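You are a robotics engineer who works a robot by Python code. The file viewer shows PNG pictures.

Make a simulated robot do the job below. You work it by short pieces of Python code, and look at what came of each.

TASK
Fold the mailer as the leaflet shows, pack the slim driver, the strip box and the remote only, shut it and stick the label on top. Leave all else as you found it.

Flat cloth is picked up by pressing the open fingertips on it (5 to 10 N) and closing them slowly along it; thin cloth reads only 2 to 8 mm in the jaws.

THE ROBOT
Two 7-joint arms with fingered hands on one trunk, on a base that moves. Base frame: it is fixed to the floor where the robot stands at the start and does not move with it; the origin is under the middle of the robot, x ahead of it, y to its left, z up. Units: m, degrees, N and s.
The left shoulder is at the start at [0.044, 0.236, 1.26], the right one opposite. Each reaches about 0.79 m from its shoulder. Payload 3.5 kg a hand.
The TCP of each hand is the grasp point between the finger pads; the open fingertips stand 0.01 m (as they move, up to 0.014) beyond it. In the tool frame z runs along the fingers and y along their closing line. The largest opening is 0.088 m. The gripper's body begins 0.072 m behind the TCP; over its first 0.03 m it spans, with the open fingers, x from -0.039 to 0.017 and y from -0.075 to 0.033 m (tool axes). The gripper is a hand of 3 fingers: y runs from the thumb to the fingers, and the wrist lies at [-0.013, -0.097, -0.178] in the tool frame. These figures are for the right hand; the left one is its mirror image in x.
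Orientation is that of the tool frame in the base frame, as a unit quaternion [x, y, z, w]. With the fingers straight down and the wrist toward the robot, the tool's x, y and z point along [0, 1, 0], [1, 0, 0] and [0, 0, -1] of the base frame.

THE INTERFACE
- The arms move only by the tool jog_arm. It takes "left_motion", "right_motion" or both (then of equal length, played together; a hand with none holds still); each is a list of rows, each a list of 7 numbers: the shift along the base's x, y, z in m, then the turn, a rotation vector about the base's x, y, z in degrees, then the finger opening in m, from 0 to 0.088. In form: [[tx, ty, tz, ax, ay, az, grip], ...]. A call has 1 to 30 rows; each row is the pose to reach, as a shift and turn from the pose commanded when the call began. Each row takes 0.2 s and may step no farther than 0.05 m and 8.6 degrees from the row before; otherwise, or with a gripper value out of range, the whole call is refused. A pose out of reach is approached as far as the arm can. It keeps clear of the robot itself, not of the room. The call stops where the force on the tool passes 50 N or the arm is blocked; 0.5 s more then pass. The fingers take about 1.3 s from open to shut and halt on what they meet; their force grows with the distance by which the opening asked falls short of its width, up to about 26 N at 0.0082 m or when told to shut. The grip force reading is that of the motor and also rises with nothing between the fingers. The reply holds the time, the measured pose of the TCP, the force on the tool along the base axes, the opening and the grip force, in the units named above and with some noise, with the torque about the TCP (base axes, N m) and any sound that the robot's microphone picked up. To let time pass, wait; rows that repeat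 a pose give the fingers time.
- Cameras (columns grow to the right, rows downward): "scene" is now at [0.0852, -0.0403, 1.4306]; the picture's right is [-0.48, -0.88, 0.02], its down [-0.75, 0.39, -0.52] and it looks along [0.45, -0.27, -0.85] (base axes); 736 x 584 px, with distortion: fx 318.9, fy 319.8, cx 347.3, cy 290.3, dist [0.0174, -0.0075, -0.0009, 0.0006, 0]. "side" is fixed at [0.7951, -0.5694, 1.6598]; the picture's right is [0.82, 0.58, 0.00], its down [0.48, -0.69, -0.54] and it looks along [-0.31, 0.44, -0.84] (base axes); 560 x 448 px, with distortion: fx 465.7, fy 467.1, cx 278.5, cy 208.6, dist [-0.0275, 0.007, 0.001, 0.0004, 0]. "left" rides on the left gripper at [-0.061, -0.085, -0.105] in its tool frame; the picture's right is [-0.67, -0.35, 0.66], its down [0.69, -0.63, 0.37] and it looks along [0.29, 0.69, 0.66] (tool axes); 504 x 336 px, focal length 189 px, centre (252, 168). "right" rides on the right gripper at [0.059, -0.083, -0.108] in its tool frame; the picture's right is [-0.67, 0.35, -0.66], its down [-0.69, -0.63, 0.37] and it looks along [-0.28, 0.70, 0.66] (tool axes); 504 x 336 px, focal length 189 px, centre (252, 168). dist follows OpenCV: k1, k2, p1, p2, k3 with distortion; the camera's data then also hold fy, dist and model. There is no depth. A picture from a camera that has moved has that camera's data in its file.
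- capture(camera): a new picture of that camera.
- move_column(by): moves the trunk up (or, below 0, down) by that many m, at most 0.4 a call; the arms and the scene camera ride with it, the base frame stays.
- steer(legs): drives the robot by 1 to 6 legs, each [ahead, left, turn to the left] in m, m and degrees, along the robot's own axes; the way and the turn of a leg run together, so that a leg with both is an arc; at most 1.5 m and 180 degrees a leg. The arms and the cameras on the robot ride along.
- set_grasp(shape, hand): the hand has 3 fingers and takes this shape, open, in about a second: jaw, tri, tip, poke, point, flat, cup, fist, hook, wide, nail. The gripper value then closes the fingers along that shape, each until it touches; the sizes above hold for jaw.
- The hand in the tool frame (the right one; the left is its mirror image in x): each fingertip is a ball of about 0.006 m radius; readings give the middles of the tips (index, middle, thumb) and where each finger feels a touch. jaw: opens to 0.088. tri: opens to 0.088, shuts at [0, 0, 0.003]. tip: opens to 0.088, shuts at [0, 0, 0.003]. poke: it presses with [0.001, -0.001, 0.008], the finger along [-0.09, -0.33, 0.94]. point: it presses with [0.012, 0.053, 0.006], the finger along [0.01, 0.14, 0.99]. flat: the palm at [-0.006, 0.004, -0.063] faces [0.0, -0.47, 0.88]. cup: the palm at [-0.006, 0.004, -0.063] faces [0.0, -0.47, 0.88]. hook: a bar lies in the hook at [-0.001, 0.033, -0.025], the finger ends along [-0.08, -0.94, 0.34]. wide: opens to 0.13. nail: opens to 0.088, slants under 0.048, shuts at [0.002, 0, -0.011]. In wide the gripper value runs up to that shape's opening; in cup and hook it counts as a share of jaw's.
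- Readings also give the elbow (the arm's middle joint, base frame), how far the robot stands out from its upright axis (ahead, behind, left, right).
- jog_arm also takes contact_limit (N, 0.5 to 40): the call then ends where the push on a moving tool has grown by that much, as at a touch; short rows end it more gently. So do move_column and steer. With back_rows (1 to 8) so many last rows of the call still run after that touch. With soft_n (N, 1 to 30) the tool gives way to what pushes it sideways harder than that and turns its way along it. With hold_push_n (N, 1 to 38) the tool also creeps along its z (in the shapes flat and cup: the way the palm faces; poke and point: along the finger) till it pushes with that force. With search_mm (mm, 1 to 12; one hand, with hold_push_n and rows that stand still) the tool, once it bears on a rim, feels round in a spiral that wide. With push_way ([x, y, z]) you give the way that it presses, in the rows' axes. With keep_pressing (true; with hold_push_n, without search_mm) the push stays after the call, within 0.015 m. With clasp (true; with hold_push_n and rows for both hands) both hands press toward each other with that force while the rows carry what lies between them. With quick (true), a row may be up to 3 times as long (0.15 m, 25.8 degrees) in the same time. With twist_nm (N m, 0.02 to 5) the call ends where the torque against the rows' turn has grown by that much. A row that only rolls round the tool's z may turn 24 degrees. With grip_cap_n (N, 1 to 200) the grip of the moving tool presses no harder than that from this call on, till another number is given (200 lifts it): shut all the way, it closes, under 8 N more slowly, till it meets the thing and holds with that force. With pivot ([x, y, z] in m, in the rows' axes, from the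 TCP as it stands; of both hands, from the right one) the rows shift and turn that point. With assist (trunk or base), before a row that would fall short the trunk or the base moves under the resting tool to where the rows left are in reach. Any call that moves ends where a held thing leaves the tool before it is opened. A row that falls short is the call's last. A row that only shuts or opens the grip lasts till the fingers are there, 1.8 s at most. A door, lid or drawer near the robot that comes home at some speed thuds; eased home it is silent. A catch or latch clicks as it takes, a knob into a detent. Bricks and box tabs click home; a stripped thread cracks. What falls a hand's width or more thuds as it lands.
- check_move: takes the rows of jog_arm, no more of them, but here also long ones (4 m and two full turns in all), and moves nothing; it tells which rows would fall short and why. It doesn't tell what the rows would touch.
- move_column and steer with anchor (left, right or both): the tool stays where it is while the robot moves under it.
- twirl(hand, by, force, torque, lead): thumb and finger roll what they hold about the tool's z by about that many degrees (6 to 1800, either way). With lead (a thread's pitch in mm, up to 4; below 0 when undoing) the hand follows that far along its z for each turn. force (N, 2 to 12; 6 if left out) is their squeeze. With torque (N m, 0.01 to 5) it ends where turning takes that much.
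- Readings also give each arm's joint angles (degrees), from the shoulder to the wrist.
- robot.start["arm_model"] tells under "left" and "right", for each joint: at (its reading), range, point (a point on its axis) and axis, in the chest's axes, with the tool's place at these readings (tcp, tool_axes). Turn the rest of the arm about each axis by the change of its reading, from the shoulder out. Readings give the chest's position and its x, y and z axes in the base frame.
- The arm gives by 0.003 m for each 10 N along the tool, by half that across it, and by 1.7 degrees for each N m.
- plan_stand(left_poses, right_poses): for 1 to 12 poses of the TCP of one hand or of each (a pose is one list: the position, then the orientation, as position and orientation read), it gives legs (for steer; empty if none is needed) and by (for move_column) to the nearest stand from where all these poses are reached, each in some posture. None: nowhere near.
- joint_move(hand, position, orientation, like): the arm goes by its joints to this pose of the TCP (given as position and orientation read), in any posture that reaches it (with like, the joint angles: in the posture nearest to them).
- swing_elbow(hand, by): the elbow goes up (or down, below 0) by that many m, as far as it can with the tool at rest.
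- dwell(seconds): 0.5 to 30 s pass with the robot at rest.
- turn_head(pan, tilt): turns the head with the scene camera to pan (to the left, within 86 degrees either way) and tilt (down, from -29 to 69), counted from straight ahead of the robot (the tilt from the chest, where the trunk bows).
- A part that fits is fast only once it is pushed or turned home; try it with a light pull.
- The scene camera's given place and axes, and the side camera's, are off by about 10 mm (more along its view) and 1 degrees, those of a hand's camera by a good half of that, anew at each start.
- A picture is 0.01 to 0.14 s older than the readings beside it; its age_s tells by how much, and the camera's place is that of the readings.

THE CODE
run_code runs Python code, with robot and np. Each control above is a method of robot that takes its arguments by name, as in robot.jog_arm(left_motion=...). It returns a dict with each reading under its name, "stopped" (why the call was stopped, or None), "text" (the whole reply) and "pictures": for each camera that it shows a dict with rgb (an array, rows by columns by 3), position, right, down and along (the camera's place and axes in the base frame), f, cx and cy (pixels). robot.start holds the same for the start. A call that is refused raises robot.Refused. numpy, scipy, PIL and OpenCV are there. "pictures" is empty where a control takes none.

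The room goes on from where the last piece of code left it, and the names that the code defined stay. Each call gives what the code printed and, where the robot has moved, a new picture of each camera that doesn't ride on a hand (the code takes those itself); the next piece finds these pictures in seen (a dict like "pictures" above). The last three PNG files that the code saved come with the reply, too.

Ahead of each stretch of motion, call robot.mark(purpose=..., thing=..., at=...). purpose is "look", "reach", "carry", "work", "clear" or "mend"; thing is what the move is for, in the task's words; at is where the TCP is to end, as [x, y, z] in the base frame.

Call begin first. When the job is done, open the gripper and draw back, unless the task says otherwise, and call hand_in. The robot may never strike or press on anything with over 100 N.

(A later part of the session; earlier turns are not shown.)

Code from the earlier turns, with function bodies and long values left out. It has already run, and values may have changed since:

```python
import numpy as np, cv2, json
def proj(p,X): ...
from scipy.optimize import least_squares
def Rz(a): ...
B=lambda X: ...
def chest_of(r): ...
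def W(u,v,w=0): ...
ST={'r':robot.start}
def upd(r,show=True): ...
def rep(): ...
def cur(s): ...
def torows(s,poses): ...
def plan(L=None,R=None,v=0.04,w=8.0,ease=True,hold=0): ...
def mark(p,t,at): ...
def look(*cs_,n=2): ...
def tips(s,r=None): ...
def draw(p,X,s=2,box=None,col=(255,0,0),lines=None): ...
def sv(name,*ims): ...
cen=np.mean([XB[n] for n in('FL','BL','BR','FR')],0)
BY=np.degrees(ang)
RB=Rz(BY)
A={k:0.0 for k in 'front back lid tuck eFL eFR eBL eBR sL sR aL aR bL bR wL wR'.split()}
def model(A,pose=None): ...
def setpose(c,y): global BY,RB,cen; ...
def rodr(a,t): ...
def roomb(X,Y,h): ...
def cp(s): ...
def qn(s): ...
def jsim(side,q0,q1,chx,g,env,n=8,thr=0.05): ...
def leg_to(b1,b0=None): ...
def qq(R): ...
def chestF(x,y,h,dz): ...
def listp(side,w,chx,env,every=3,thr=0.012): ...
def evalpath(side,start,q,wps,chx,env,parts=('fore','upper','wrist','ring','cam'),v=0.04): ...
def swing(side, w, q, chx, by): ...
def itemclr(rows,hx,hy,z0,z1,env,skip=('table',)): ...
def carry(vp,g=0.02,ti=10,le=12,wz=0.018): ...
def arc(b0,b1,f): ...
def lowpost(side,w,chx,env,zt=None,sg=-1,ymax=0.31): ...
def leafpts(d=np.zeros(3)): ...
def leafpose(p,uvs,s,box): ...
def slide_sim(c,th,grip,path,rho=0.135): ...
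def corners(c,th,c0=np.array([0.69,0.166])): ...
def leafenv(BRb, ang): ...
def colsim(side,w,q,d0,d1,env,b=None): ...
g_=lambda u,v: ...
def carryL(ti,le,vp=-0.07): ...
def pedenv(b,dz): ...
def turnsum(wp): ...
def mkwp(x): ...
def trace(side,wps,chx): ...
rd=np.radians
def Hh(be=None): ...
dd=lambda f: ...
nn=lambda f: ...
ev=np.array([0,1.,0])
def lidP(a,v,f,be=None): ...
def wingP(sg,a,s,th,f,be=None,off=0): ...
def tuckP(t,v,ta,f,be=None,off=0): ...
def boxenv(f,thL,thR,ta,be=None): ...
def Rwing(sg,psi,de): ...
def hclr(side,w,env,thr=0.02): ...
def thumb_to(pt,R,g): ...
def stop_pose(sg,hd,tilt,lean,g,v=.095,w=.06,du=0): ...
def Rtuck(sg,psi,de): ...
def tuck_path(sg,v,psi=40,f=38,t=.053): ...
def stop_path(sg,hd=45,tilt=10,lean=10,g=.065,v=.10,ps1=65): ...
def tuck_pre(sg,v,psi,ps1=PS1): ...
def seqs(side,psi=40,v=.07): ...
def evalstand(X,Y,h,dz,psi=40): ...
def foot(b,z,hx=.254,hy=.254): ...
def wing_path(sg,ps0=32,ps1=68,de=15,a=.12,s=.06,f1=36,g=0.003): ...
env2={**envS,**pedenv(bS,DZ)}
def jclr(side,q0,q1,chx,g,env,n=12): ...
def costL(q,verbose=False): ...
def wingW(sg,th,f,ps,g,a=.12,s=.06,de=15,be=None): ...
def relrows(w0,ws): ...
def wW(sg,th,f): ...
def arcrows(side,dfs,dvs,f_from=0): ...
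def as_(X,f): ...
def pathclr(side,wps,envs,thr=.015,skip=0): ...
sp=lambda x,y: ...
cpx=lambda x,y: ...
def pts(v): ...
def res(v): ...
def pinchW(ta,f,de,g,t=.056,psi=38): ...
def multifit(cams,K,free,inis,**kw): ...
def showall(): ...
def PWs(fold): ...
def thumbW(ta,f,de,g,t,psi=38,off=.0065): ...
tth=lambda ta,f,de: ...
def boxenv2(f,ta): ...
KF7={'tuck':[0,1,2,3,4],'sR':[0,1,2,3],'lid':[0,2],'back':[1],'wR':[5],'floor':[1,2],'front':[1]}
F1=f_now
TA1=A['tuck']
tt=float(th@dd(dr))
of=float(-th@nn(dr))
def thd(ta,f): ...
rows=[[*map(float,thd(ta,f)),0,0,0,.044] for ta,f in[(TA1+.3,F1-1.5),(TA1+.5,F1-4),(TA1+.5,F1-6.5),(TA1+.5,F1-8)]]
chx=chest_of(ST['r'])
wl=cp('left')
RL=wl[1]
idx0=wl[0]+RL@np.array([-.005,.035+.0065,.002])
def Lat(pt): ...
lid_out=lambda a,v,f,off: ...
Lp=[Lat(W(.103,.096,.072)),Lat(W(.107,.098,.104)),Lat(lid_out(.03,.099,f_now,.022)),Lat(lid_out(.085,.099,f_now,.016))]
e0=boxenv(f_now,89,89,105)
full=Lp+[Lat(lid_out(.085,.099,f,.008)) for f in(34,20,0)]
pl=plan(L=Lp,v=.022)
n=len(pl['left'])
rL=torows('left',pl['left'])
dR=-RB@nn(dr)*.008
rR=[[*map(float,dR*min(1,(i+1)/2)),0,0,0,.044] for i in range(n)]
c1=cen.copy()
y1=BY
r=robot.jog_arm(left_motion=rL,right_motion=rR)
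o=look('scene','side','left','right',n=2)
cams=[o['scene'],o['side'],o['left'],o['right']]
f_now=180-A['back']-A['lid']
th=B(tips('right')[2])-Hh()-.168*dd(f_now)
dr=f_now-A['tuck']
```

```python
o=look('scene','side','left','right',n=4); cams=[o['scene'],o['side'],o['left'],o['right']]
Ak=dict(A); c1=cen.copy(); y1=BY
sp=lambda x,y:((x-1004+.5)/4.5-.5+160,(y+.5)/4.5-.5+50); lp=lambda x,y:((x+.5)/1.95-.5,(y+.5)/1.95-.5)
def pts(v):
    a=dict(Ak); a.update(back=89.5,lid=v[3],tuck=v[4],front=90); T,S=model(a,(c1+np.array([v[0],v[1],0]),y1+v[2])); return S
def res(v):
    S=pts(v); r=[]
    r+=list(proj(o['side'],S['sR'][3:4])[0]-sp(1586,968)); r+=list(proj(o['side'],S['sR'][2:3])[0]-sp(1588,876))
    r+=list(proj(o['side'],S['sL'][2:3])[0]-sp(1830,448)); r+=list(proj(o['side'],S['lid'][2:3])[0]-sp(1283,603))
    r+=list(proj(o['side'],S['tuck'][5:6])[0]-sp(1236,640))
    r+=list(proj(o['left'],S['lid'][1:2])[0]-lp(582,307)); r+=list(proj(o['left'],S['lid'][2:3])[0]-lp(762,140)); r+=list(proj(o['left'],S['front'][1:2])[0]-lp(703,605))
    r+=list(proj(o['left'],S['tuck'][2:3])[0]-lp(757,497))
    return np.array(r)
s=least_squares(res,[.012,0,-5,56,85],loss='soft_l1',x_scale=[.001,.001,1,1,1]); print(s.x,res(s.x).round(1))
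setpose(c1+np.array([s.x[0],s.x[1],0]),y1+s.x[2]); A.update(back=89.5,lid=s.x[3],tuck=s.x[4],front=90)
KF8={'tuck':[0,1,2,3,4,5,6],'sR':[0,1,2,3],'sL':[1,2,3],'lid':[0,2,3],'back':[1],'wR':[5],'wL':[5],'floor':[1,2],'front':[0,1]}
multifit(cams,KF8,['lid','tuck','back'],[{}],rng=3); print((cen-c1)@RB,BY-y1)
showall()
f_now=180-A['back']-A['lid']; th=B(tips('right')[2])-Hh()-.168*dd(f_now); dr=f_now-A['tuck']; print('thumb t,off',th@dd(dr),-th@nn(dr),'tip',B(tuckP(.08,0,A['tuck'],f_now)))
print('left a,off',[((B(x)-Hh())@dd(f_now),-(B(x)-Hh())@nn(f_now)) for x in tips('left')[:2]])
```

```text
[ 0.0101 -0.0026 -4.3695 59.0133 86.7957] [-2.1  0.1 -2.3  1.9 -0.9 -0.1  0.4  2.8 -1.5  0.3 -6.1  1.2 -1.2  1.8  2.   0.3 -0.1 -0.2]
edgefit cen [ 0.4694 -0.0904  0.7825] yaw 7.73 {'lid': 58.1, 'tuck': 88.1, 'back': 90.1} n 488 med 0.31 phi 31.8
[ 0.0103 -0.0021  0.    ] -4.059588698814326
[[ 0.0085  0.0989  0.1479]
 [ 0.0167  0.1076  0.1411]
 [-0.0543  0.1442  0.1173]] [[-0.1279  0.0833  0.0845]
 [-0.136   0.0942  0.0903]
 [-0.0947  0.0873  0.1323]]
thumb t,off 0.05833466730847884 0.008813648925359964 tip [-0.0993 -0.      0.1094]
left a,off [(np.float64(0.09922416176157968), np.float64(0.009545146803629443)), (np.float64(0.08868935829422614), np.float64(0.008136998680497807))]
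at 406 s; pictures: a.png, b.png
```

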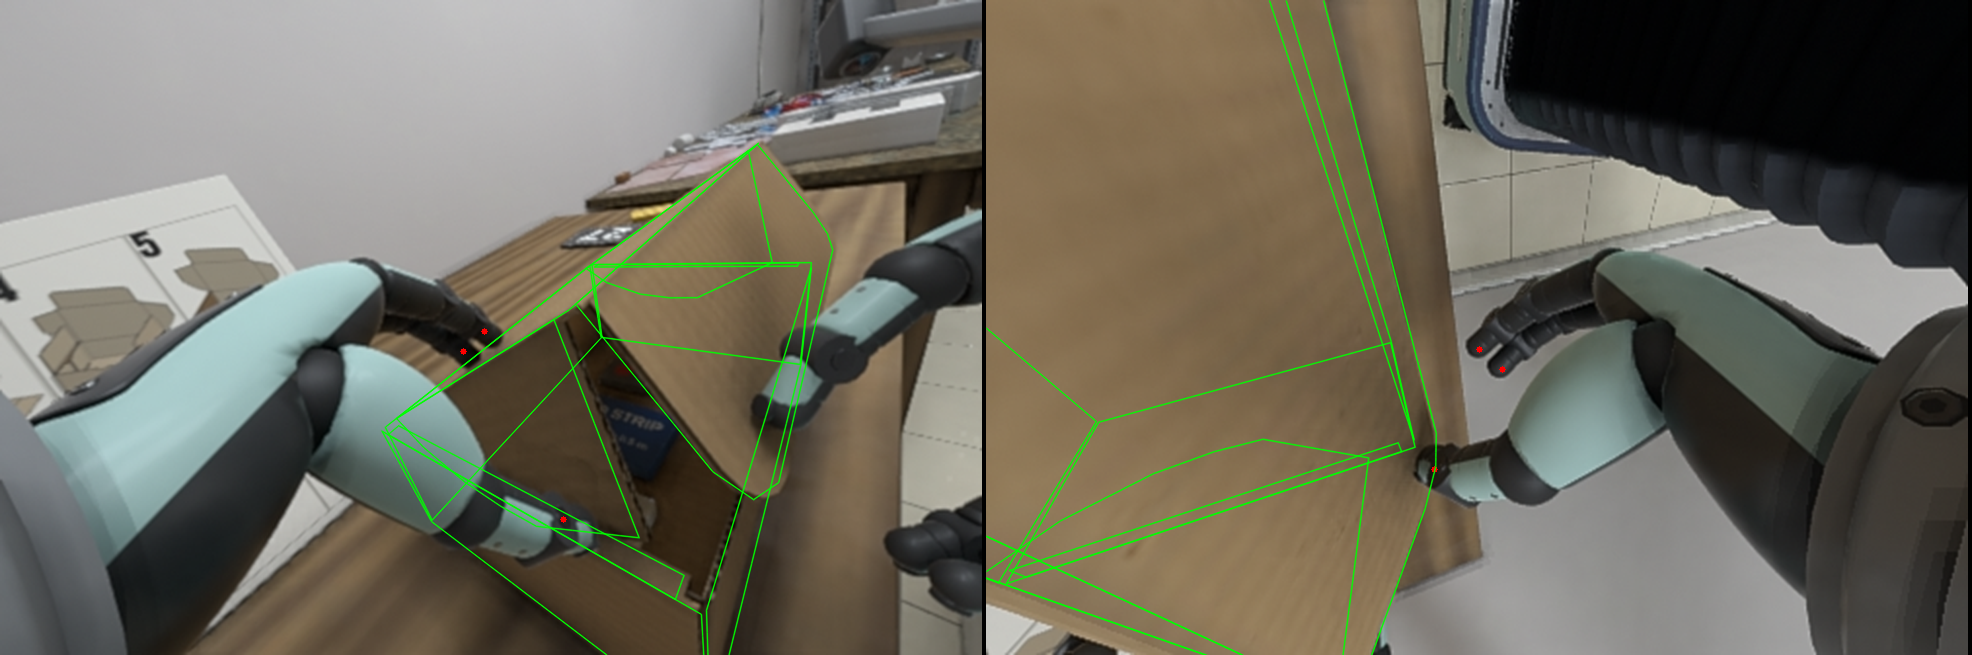

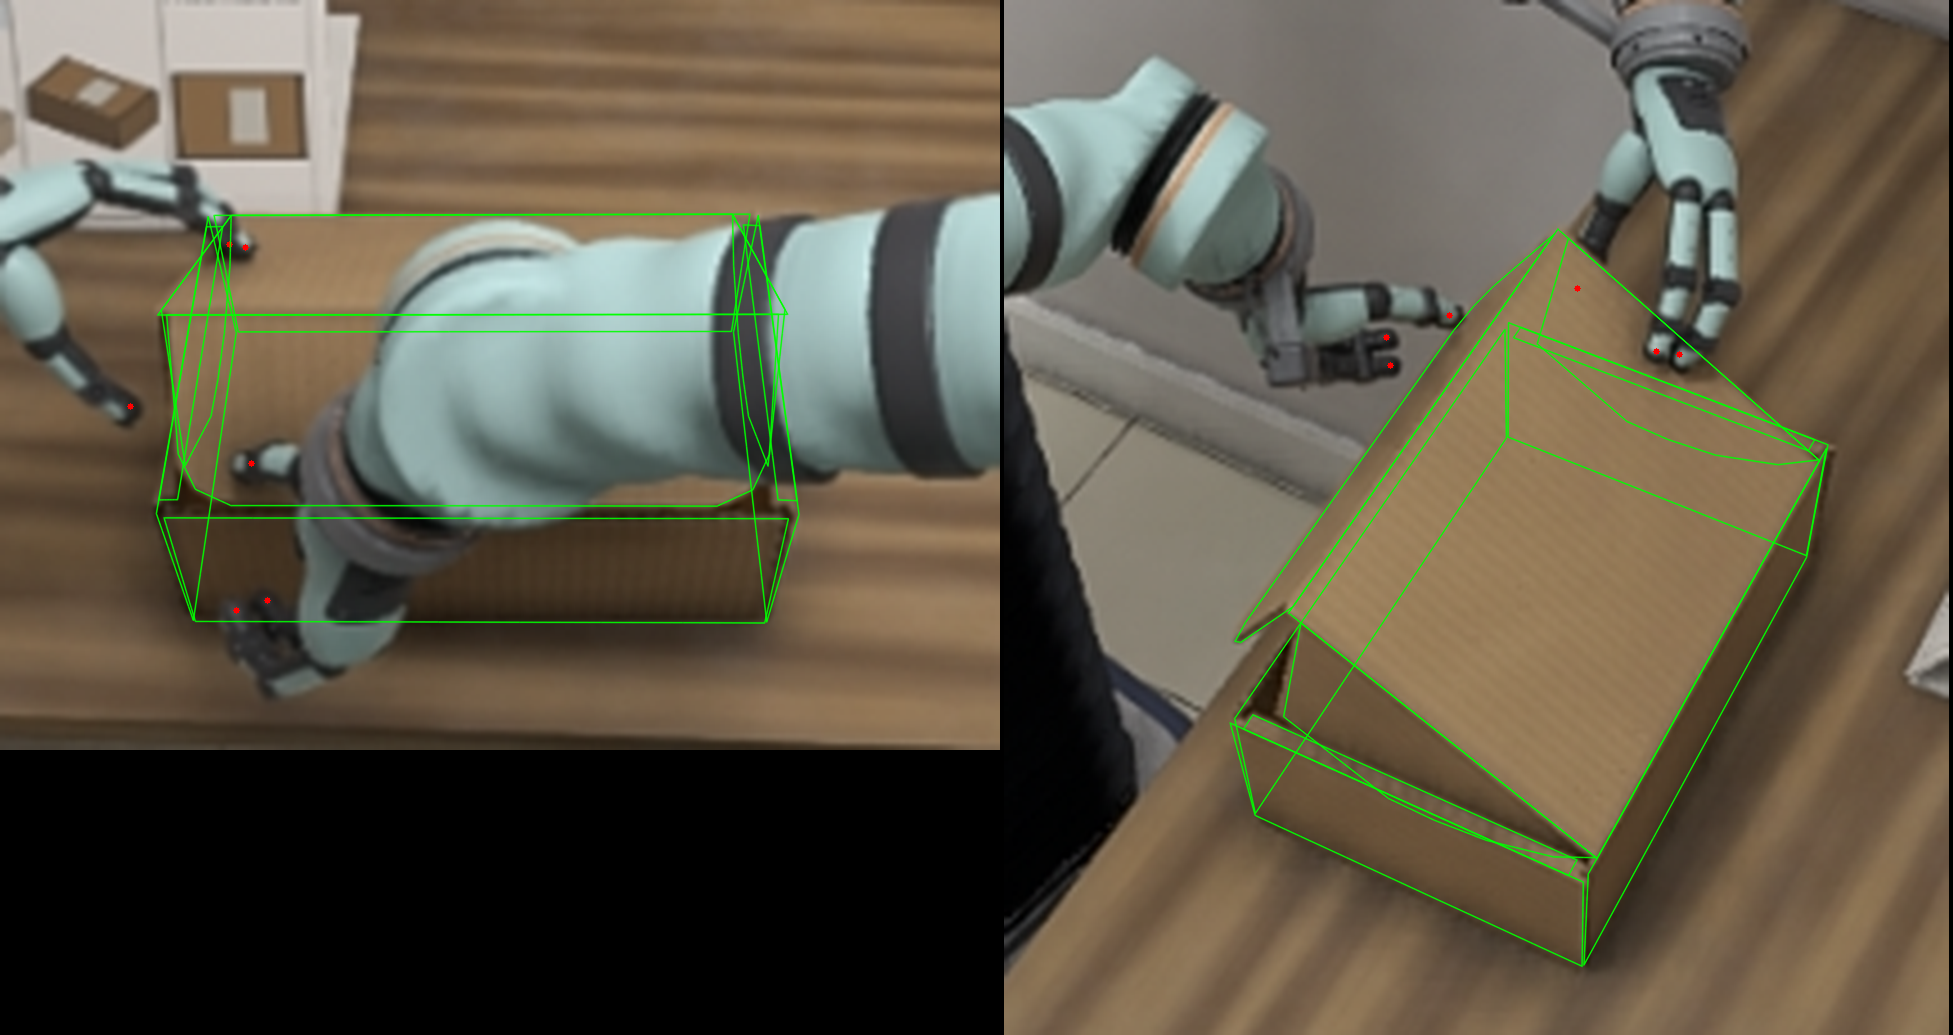

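```python
d=RB@np.array([.023,.002,-.002]); rR=[[*map(float,d*t),0,0,0,.044] for t in(.2,.5,.8,1)]
dl=RB@nn(f_now)*.001; rL=[[*map(float,dl),0,0,0,.07]]*4
c1=cen.copy(); y1=BY
mark('work','mailer tuck flap',cur('right')[0]+d)
r=robot.jog_arm(left_motion=rL,right_motion=rR); upd(r,False); rep()
o=look('scene','side','left','right',n=3); cams=[o['scene'],o['side'],o['left'],o['right']]
best_=[]
for du in(0,.004):
    setpose(c1+Rz(y1)@np.array([du,0,0]),y1-du*200); A0=dict(A)
    multifit(cams,KF8,['lid','tuck'],[dict(lid=180-A['back']-f,tuck=t) for f in(30,32) for t in(102,105,108,111)],rng=3); best_.append((dict(A),cen.copy(),BY)); A.update(A0)
A.update(best_[0][0]); setpose(*best_[0][1:]); print((cen-c1)@RB,BY-y1)
showall()
f_now=180-A['back']-A['lid']; th=B(tips('right')[2])-Hh()-.168*dd(f_now); dr=f_now-A['tuck']; print('thumb t,off',th@dd(dr),-th@nn(dr),'tip',B(tuckP(.08,0,A['tuck'],f_now)))
```

```text
t 407.2 stopped: None
  l p [0.4315 0.0308 0.9162] box [-0.0212  0.1252  0.1337] F [2.6, 0.1, 3.6] M [-0.01, -0.12, 0.06] w 0.0699 gf 0.1 
     q [74.7, 70.5, -114.4, 89.5, 49.4, 34.5, 52.1] el [0.182, 0.2795, 1.2301]
  r p [ 0.3638 -0.0172  0.891 ] box [-0.0948  0.0867  0.1085] F [-3.6, -0.2, -0.6] M [0.0, -0.05, 0.06] w 0.0438 gf 0.1 
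     q [85.2, 8.5, -94.9, 69.7, 108.3, -43.6, -138.1] el [0.226, -0.3729, 1.1733]
  > left_touch: [-, [0.0111, 0.0391, 0.0074], -]
  > right_touch: [-, -, [0.001, -0.0324, 0.0096]]
  > left joints allow a turn about the tool's z of: [100.0, -20.0]
  > right joints allow a turn about the tool's z of: [160.0, -80.0]
  > stops so far: 2
edgefit cen [ 0.4705 -0.0903  0.7825] yaw 7.32 {'lid': 58.2, 'tuck': 106.1} n 480 med 0.33 phi 31.6
edgefit cen [ 0.4713 -0.0902  0.7825] yaw 7.18 {'lid': 58.5, 'tuck': 105.6} n 479 med 0.41 phi 31.4
[ 0.0011 -0.0001  0.    ] -0.40375692441424427
[[ 0.0061  0.0995  0.1476]
 [ 0.0151  0.1083  0.1407]
 [-0.0568  0.1446  0.1168]] [[-0.1087  0.0834  0.0829]
 [-0.1169  0.0942  0.0887]
 [-0.0779  0.0897  0.1287]]
thumb t,off 0.05128609024870315 0.009322102795912899 tip [-0.0766  0.      0.0985]
at 407 s; pictures: scene, side, a.png, b.png
```

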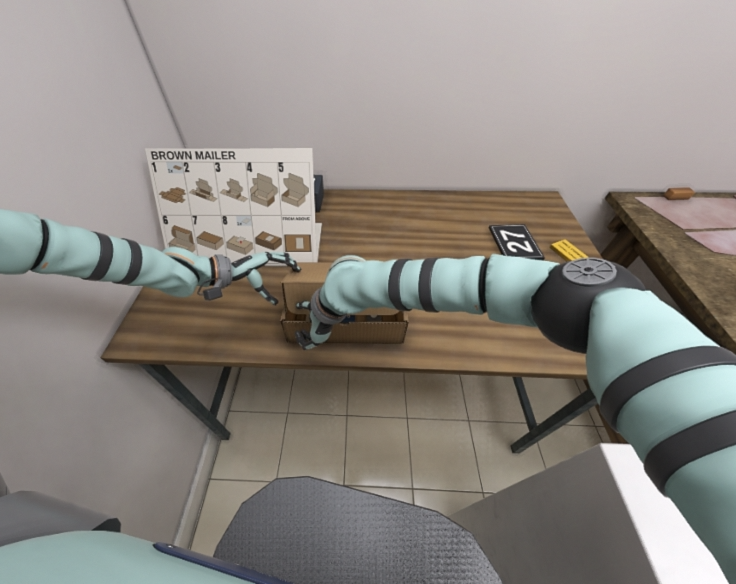

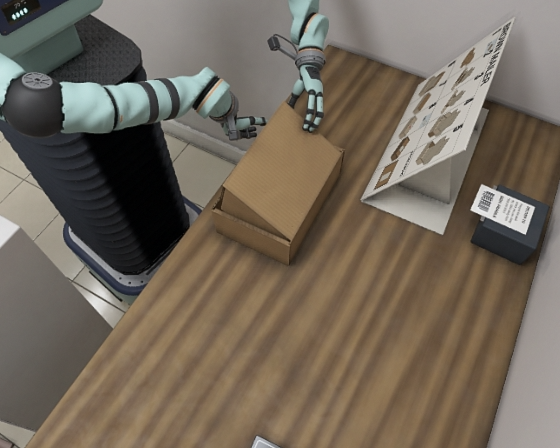

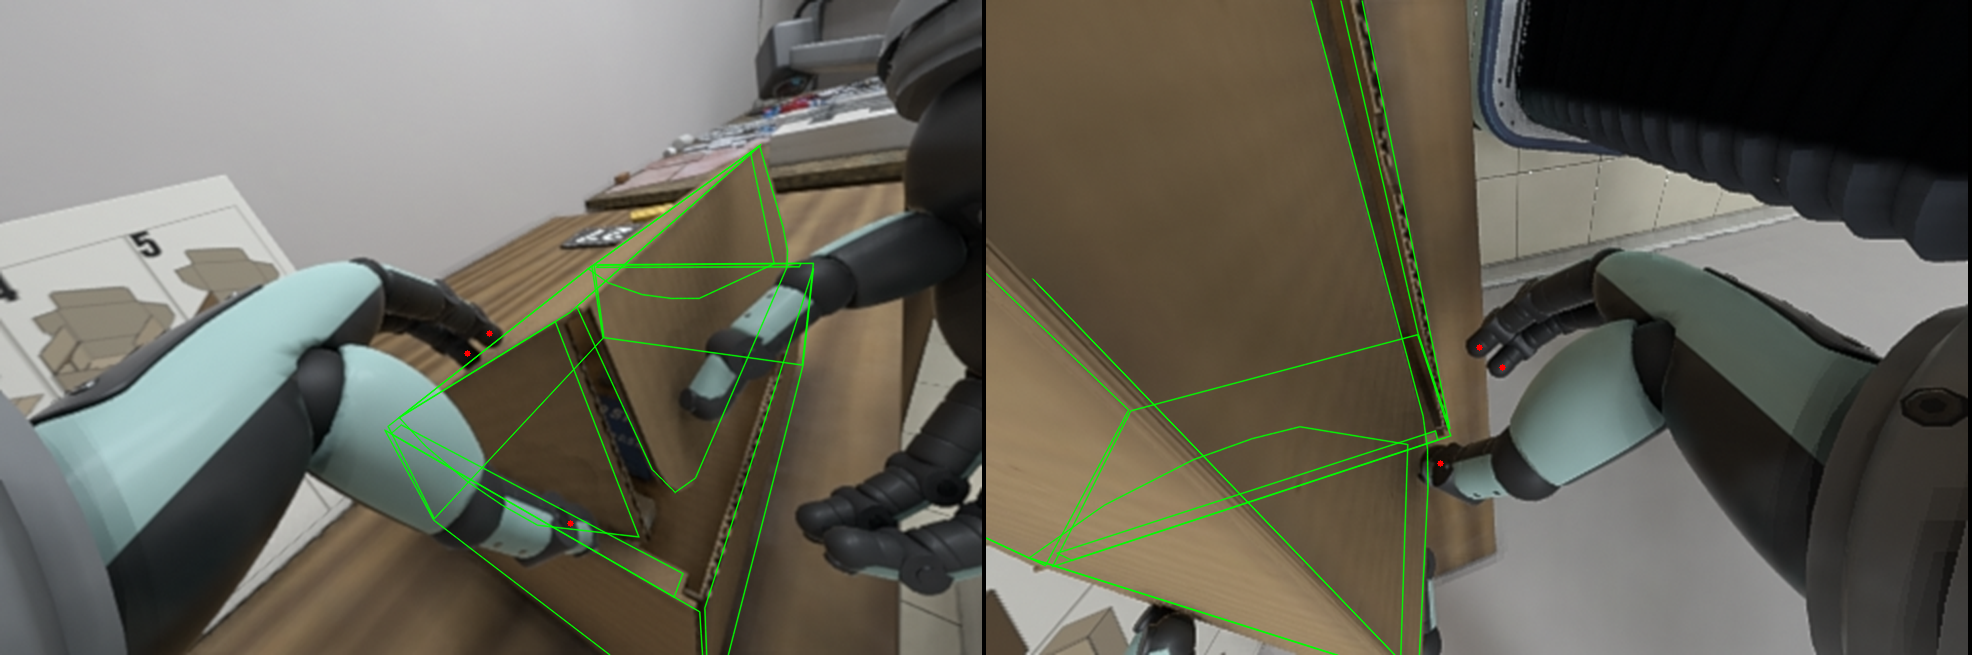

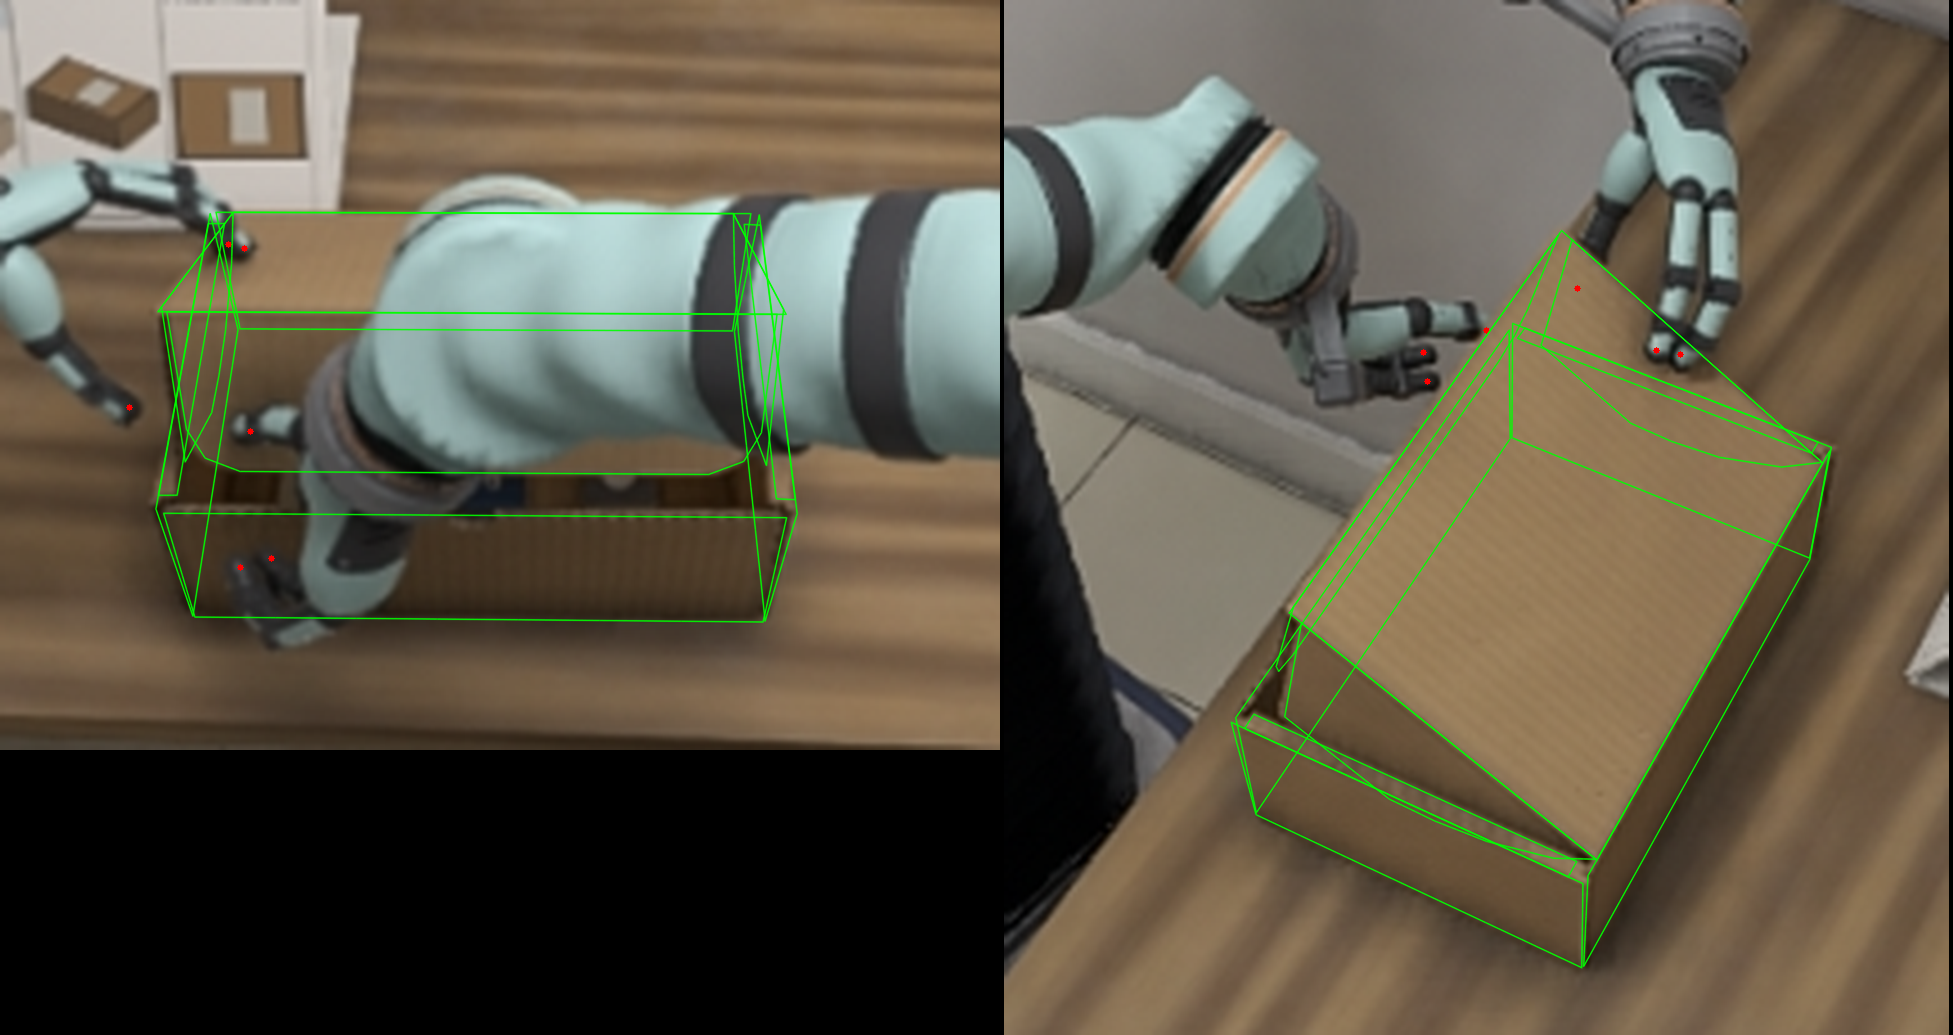

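```python
H_=Hh(); pm=B(tips('left')[1])-H_; F1=f_now
def ldisp(df,extra=0): return RB@(rodr(ev,rd(-df))@pm-pm+nn(F1-df)*extra)
dfs=[1.2,3.2,5.6,8,9.6]; thp=[(0.0005,-.002),(0,-.007),(-.001,-.013),(-.003,-.018),(-.0045,-.021)]
rL=[[*map(float,ldisp(d_,.0005)),0,0,0,.07] for d_ in dfs]; rR=[[*map(float,RB@np.array([a,0,b_])),0,0,0,.044] for a,b_ in thp]
c1=cen.copy(); y1=BY
mark('work','mailer lid',cur('left')[0]+np.array(rL[-1][:3]))
r=robot.jog_arm(left_motion=rL,right_motion=rR); upd(r,False); rep()
o=look('scene','side','left','right',n=3); cams=[o['scene'],o['side'],o['left'],o['right']]
KF9={'tuck':[0,6],'sR':[0,1,2,3],'sL':[1,2,3],'lid':[0,1,2,3],'back':[1],'wR':[5],'wL':[5],'floor':[1,2],'front':[0,1]}
multifit(cams,KF9,['lid','tuck'],[dict(lid=180-A['back']-f,tuck=t) for f in(21,23,25,27) for t in(102,105)],rng=3); print((cen-c1)@RB,BY-y1)
showall(); f_now=180-A['back']-A['lid']
sv('c.png',draw(o['left'],None,4,(260,120,470,336)),draw(o['right'],None,3,(130,0,290,290)))
```

```text
t 408.7 stopped: None
  l p [0.4243 0.0325 0.9035] box [-0.0302  0.1277  0.121 ] F [4.2, -0.1, 4.3] M [-0.07, -0.18, 0.09] w 0.07 gf 0.2 
     q [73.4, 70.2, -114.9, 90.0, 52.1, 35.5, 47.8] el [0.184, 0.277, 1.2225]
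  r p [ 0.359  -0.0162  0.8693] box [-0.1012  0.0877  0.0868] F [-2.9, -0.9, -1.0] M [-0.04, -0.04, 0.03] w 0.0451 gf 0.1 
     q [83.9, 7.2, -97.0, 68.3, 107.4, -41.0, -139.0] el [0.2269, -0.3689, 1.1653]
  > left_touch: [-, [0.0116, 0.0431, 0.0095], -]
  > right_touch: [-, -, [0.0042, -0.033, 0.0104]]
  > left joints allow a turn about the tool's z of: [360.0, -20.0]
  > right joints allow a turn about the tool's z of: [160.0, -70.0]
  > stops so far: 2
edgefit cen [ 0.4704 -0.0896  0.7825] yaw 7.29 {'lid': 67.7, 'tuck': 105.3} n 555 med 0.33 phi 22.2
[-0.      0.0008  0.    ] -0.03173212937481562
[[-0.0009  0.1014  0.135 ]
 [ 0.0099  0.1079  0.1293]
 [-0.0638  0.1463  0.104 ]] [[-0.1134  0.0842  0.0612]
 [-0.1216  0.095   0.067 ]
 [-0.0804  0.0885  0.1089]]
at 409 s; pictures: scene, side, a.png, b.png, c.png
```

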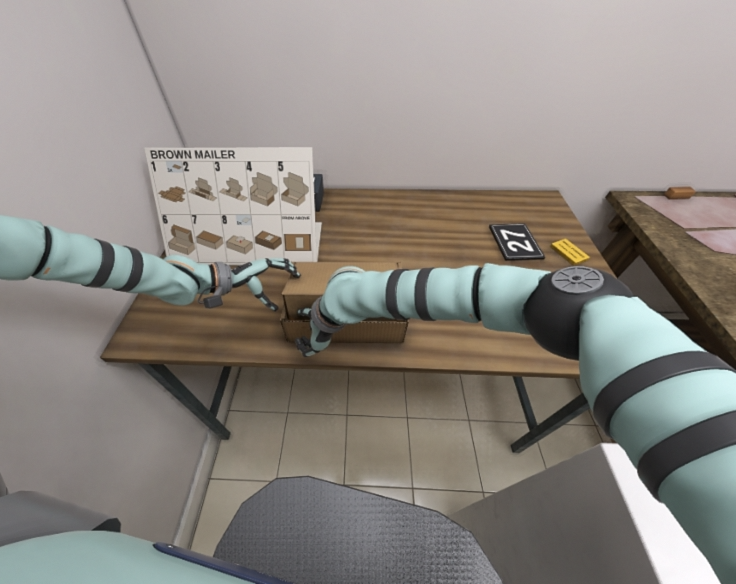

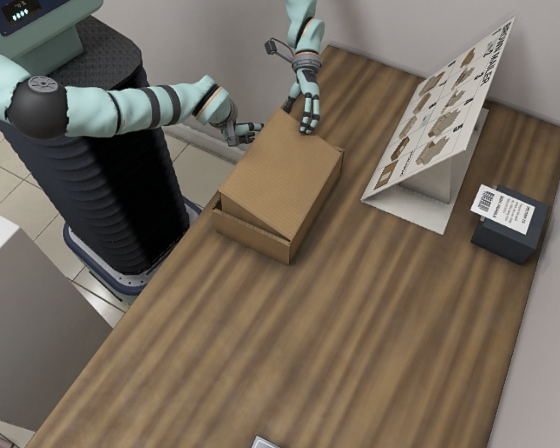

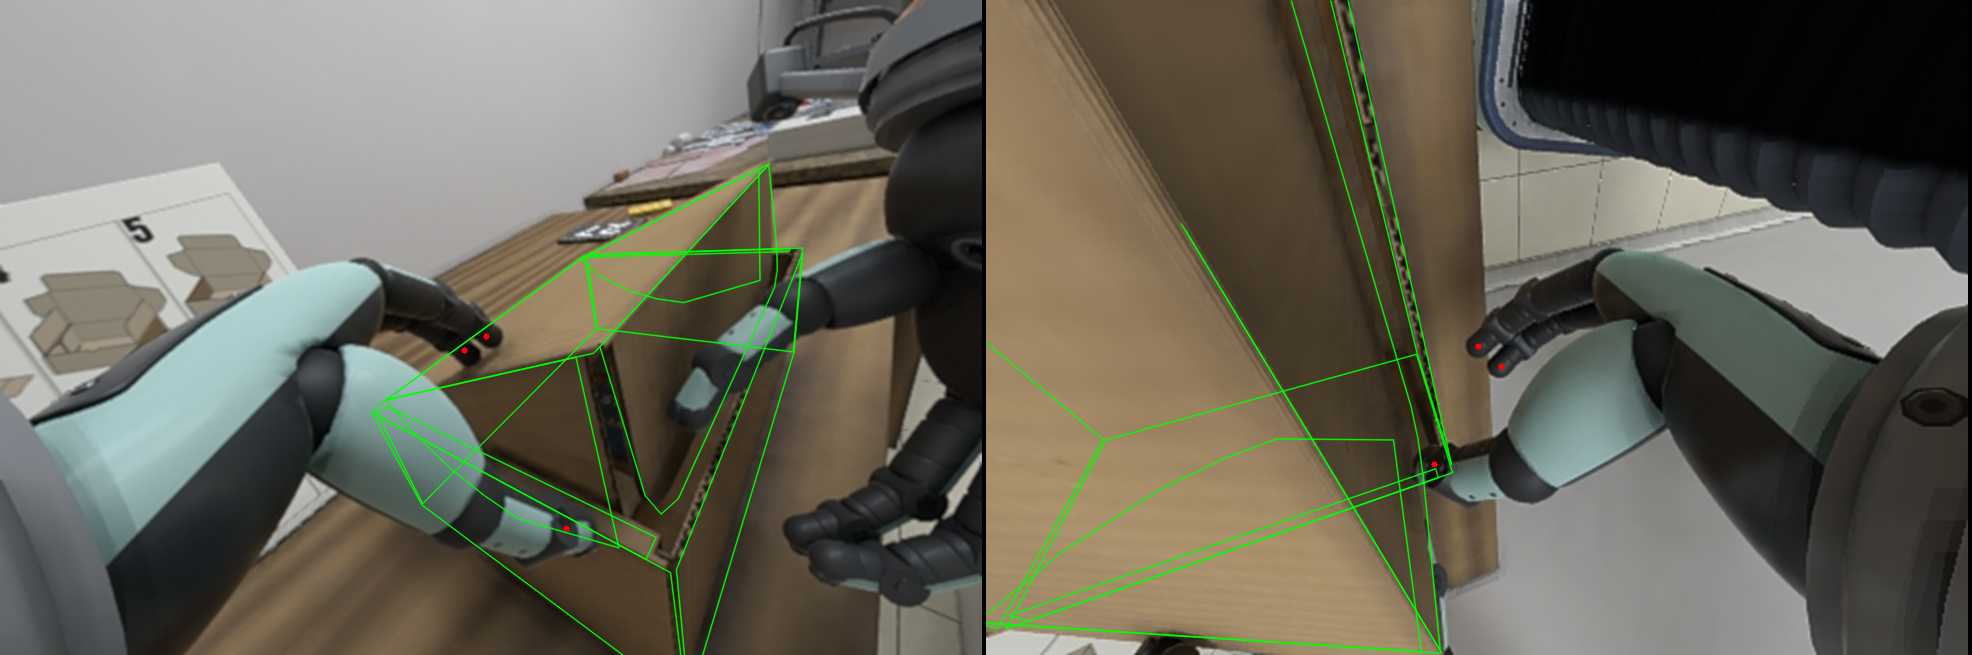

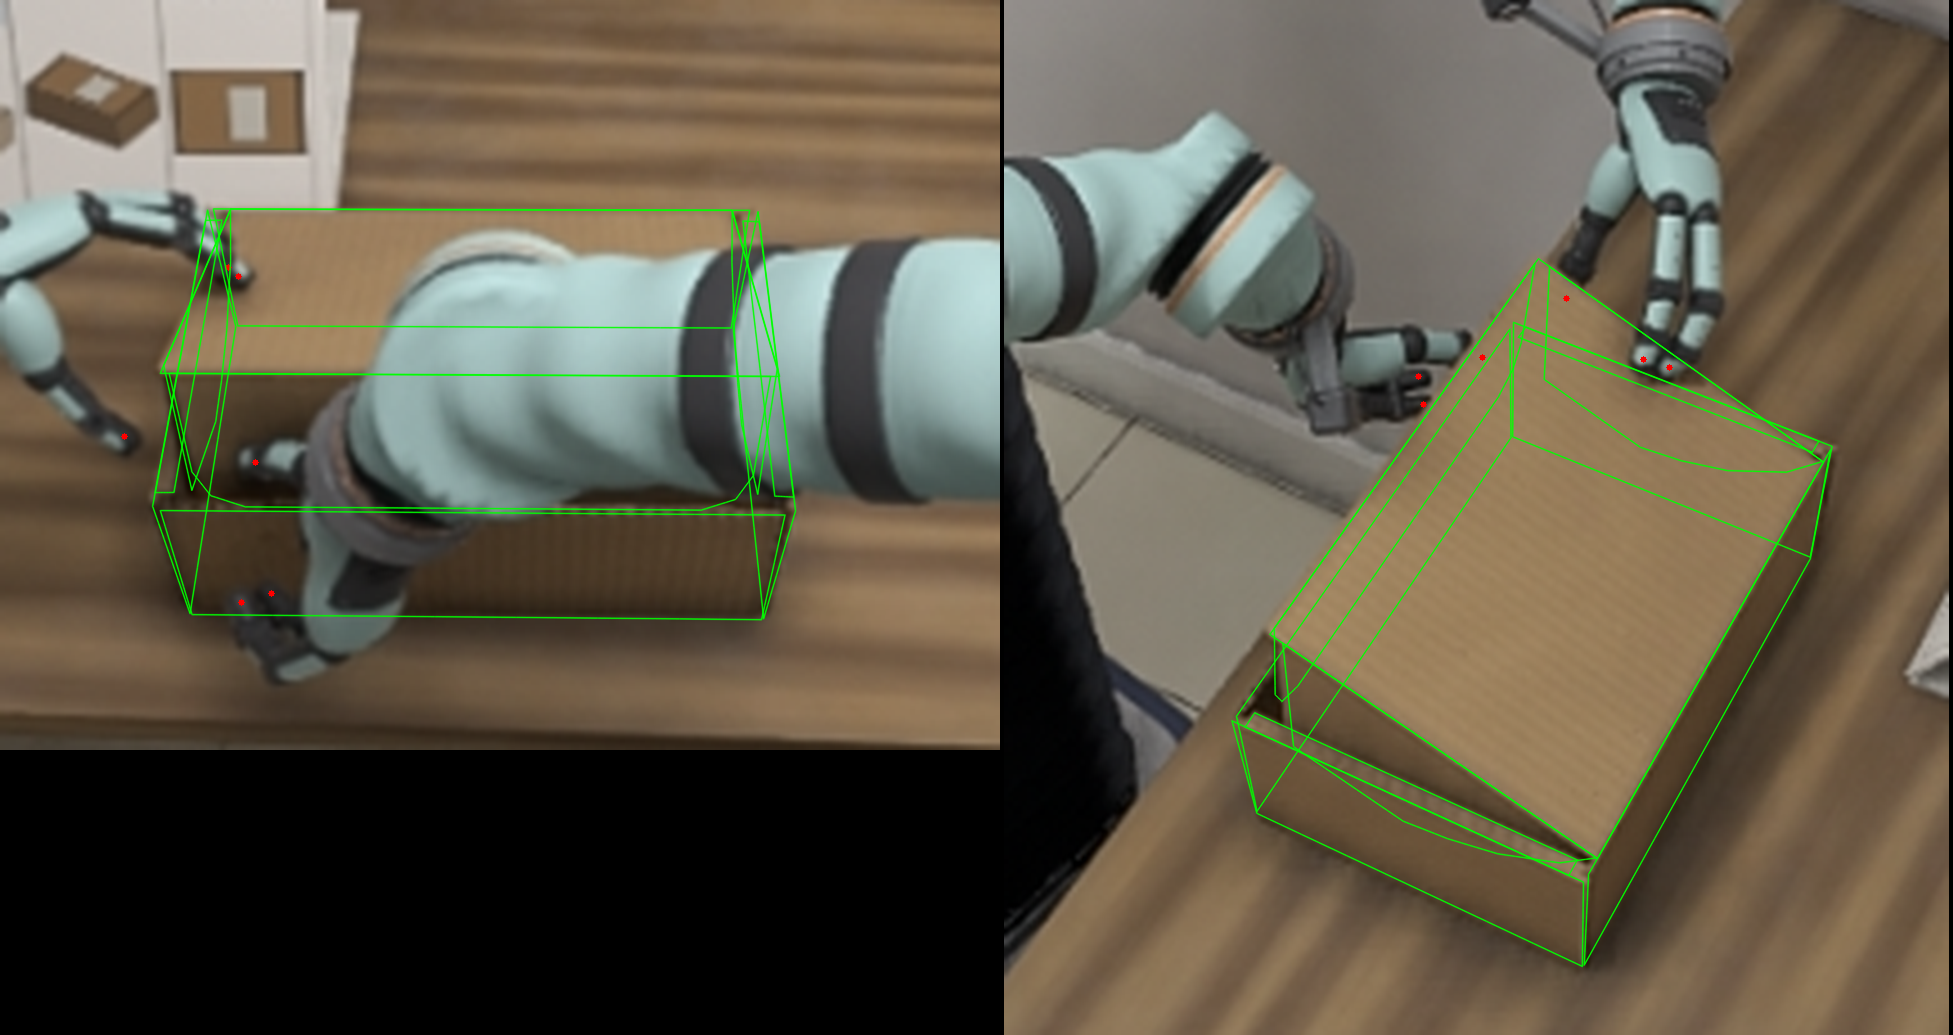

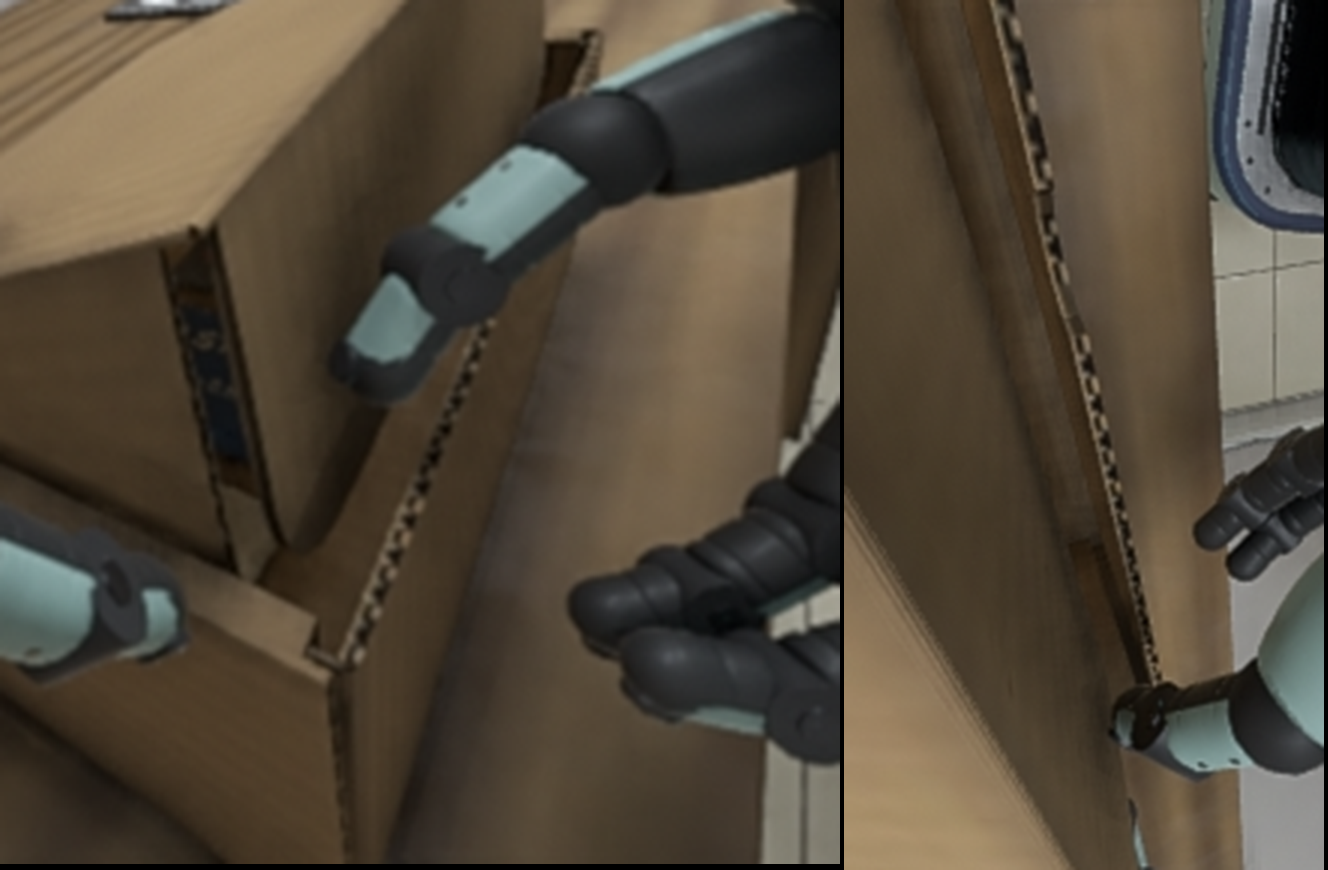

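```python
zs=[0,-.004,-.011,-.019,-.026,-.029]; us=[.002,.003,.003,.003,.003,.003]
rL=[[*map(float,RB@np.array([u_,0,z_])),0,0,0,.07] for u_,z_ in zip(us,zs)]
rp=[(-.008,0,.002),(-.022,-.006,.008),(-.032,-.025,.025),(-.036,-.05,.045),(-.036,-.075,.062),(-.035,-.088,.07)]
rR=[[*map(float,RB@np.array(x)),0,0,0,.044] for x in rp]
mark('work','mailer lid',cur('left')[0]+np.array(rL[-1][:3]))
r=robot.jog_arm(left_motion=rL,right_motion=rR); upd(r,False); print(r['stopped'],r['left_force'],B(tips('left')).round(4),[l for l in r['text'].split('\n') if 'sound' in l])
if not r['stopped'] and r['left_force'][2]<11:
    r=robot.jog_arm(left_motion=[[0,0,-z_,0,0,0,.07] for z_ in(.003,.006,.009,.012,.015)],contact_limit=8); upd(r,False)
rep()
o=look('scene','side','left','right',n=3); cams=[o['scene'],o['side'],o['left'],o['right']]; c1=cen.copy(); y1=BY
KF10={'sR':[0,1,2,3],'sL':[1,2,3],'lid':[0,1,2,3],'back':[1],'floor':[1,2,3],'front':[0,1,2]}
multifit(cams,KF10,['lid'],[dict(lid=180-A['back']-f,tuck=90+f) for f in(-1,1,3,5)],rng=3); print((cen-c1)@RB,BY-y1)
showall(); f_now=180-A['back']-A['lid']
sv('c.png',draw(o['left'],None,4,(260,120,490,336)),draw(o['side'],None,6,(200,100,360,280)))
```

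```text
None [-0.7, 0.2, 2.6] [[ 0.0007  0.1002  0.1041]
 [ 0.0094  0.1086  0.0965]
 [-0.062   0.1453  0.0731]] []
t 412.3 stopped: stopped in row 5 (left hand): the force on the tool changed by as much as was asked; the commanded pose now lies on the row's line, as far along as the tool got
  l p [0.4258 0.0316 0.8666] box [-0.0289  0.1259  0.0841] F [0.4, 1.1, 6.0] M [-0.09, -0.29, -0.03] w 0.0701 gf 0.1 
     q [68.0, 65.4, -113.2, 83.1, 50.9, 39.1, 45.8] el [0.1862, 0.2698, 1.1924]
  r p [ 0.3359 -0.1088  0.9409] box [-0.1358 -0.002   0.1584] F [0.2, -0.2, -0.5] M [-0.01, 0.01, -0.02] w 0.0448 gf 0.0 
     q [92.1, 29.1, -99.5, 97.6, 102.8, -38.5, -128.7] el [0.2344, -0.4672, 1.2409]
  > left_touch: [-, [0.0121, 0.0425, 0.0094], -]
  > left joints allow a turn about the tool's z of: [70.0, -20.0]
  > stops so far: 2
  > stopped in row 5 (left hand): the force on the tool changed by as much as was asked; the commanded pose now lies on the row's line, as far along as the tool got
edgefit cen [ 0.4703 -0.0898  0.7825] yaw 7.24 {'lid': 93.1} n 638 med 0.41 phi -3.3
[-0.0002 -0.0003  0.    ] -0.05504198111810599
[[ 0.0005  0.1007  0.0985]
 [ 0.0106  0.1079  0.0913]
 [-0.0622  0.1453  0.0667]] [[-0.1479 -0.0046  0.1328]
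 [-0.1561  0.0062  0.1386]
 [-0.1156  0.0011  0.1792]]
at 412 s; pictures: scene, side, a.png, b.png, c.png
```

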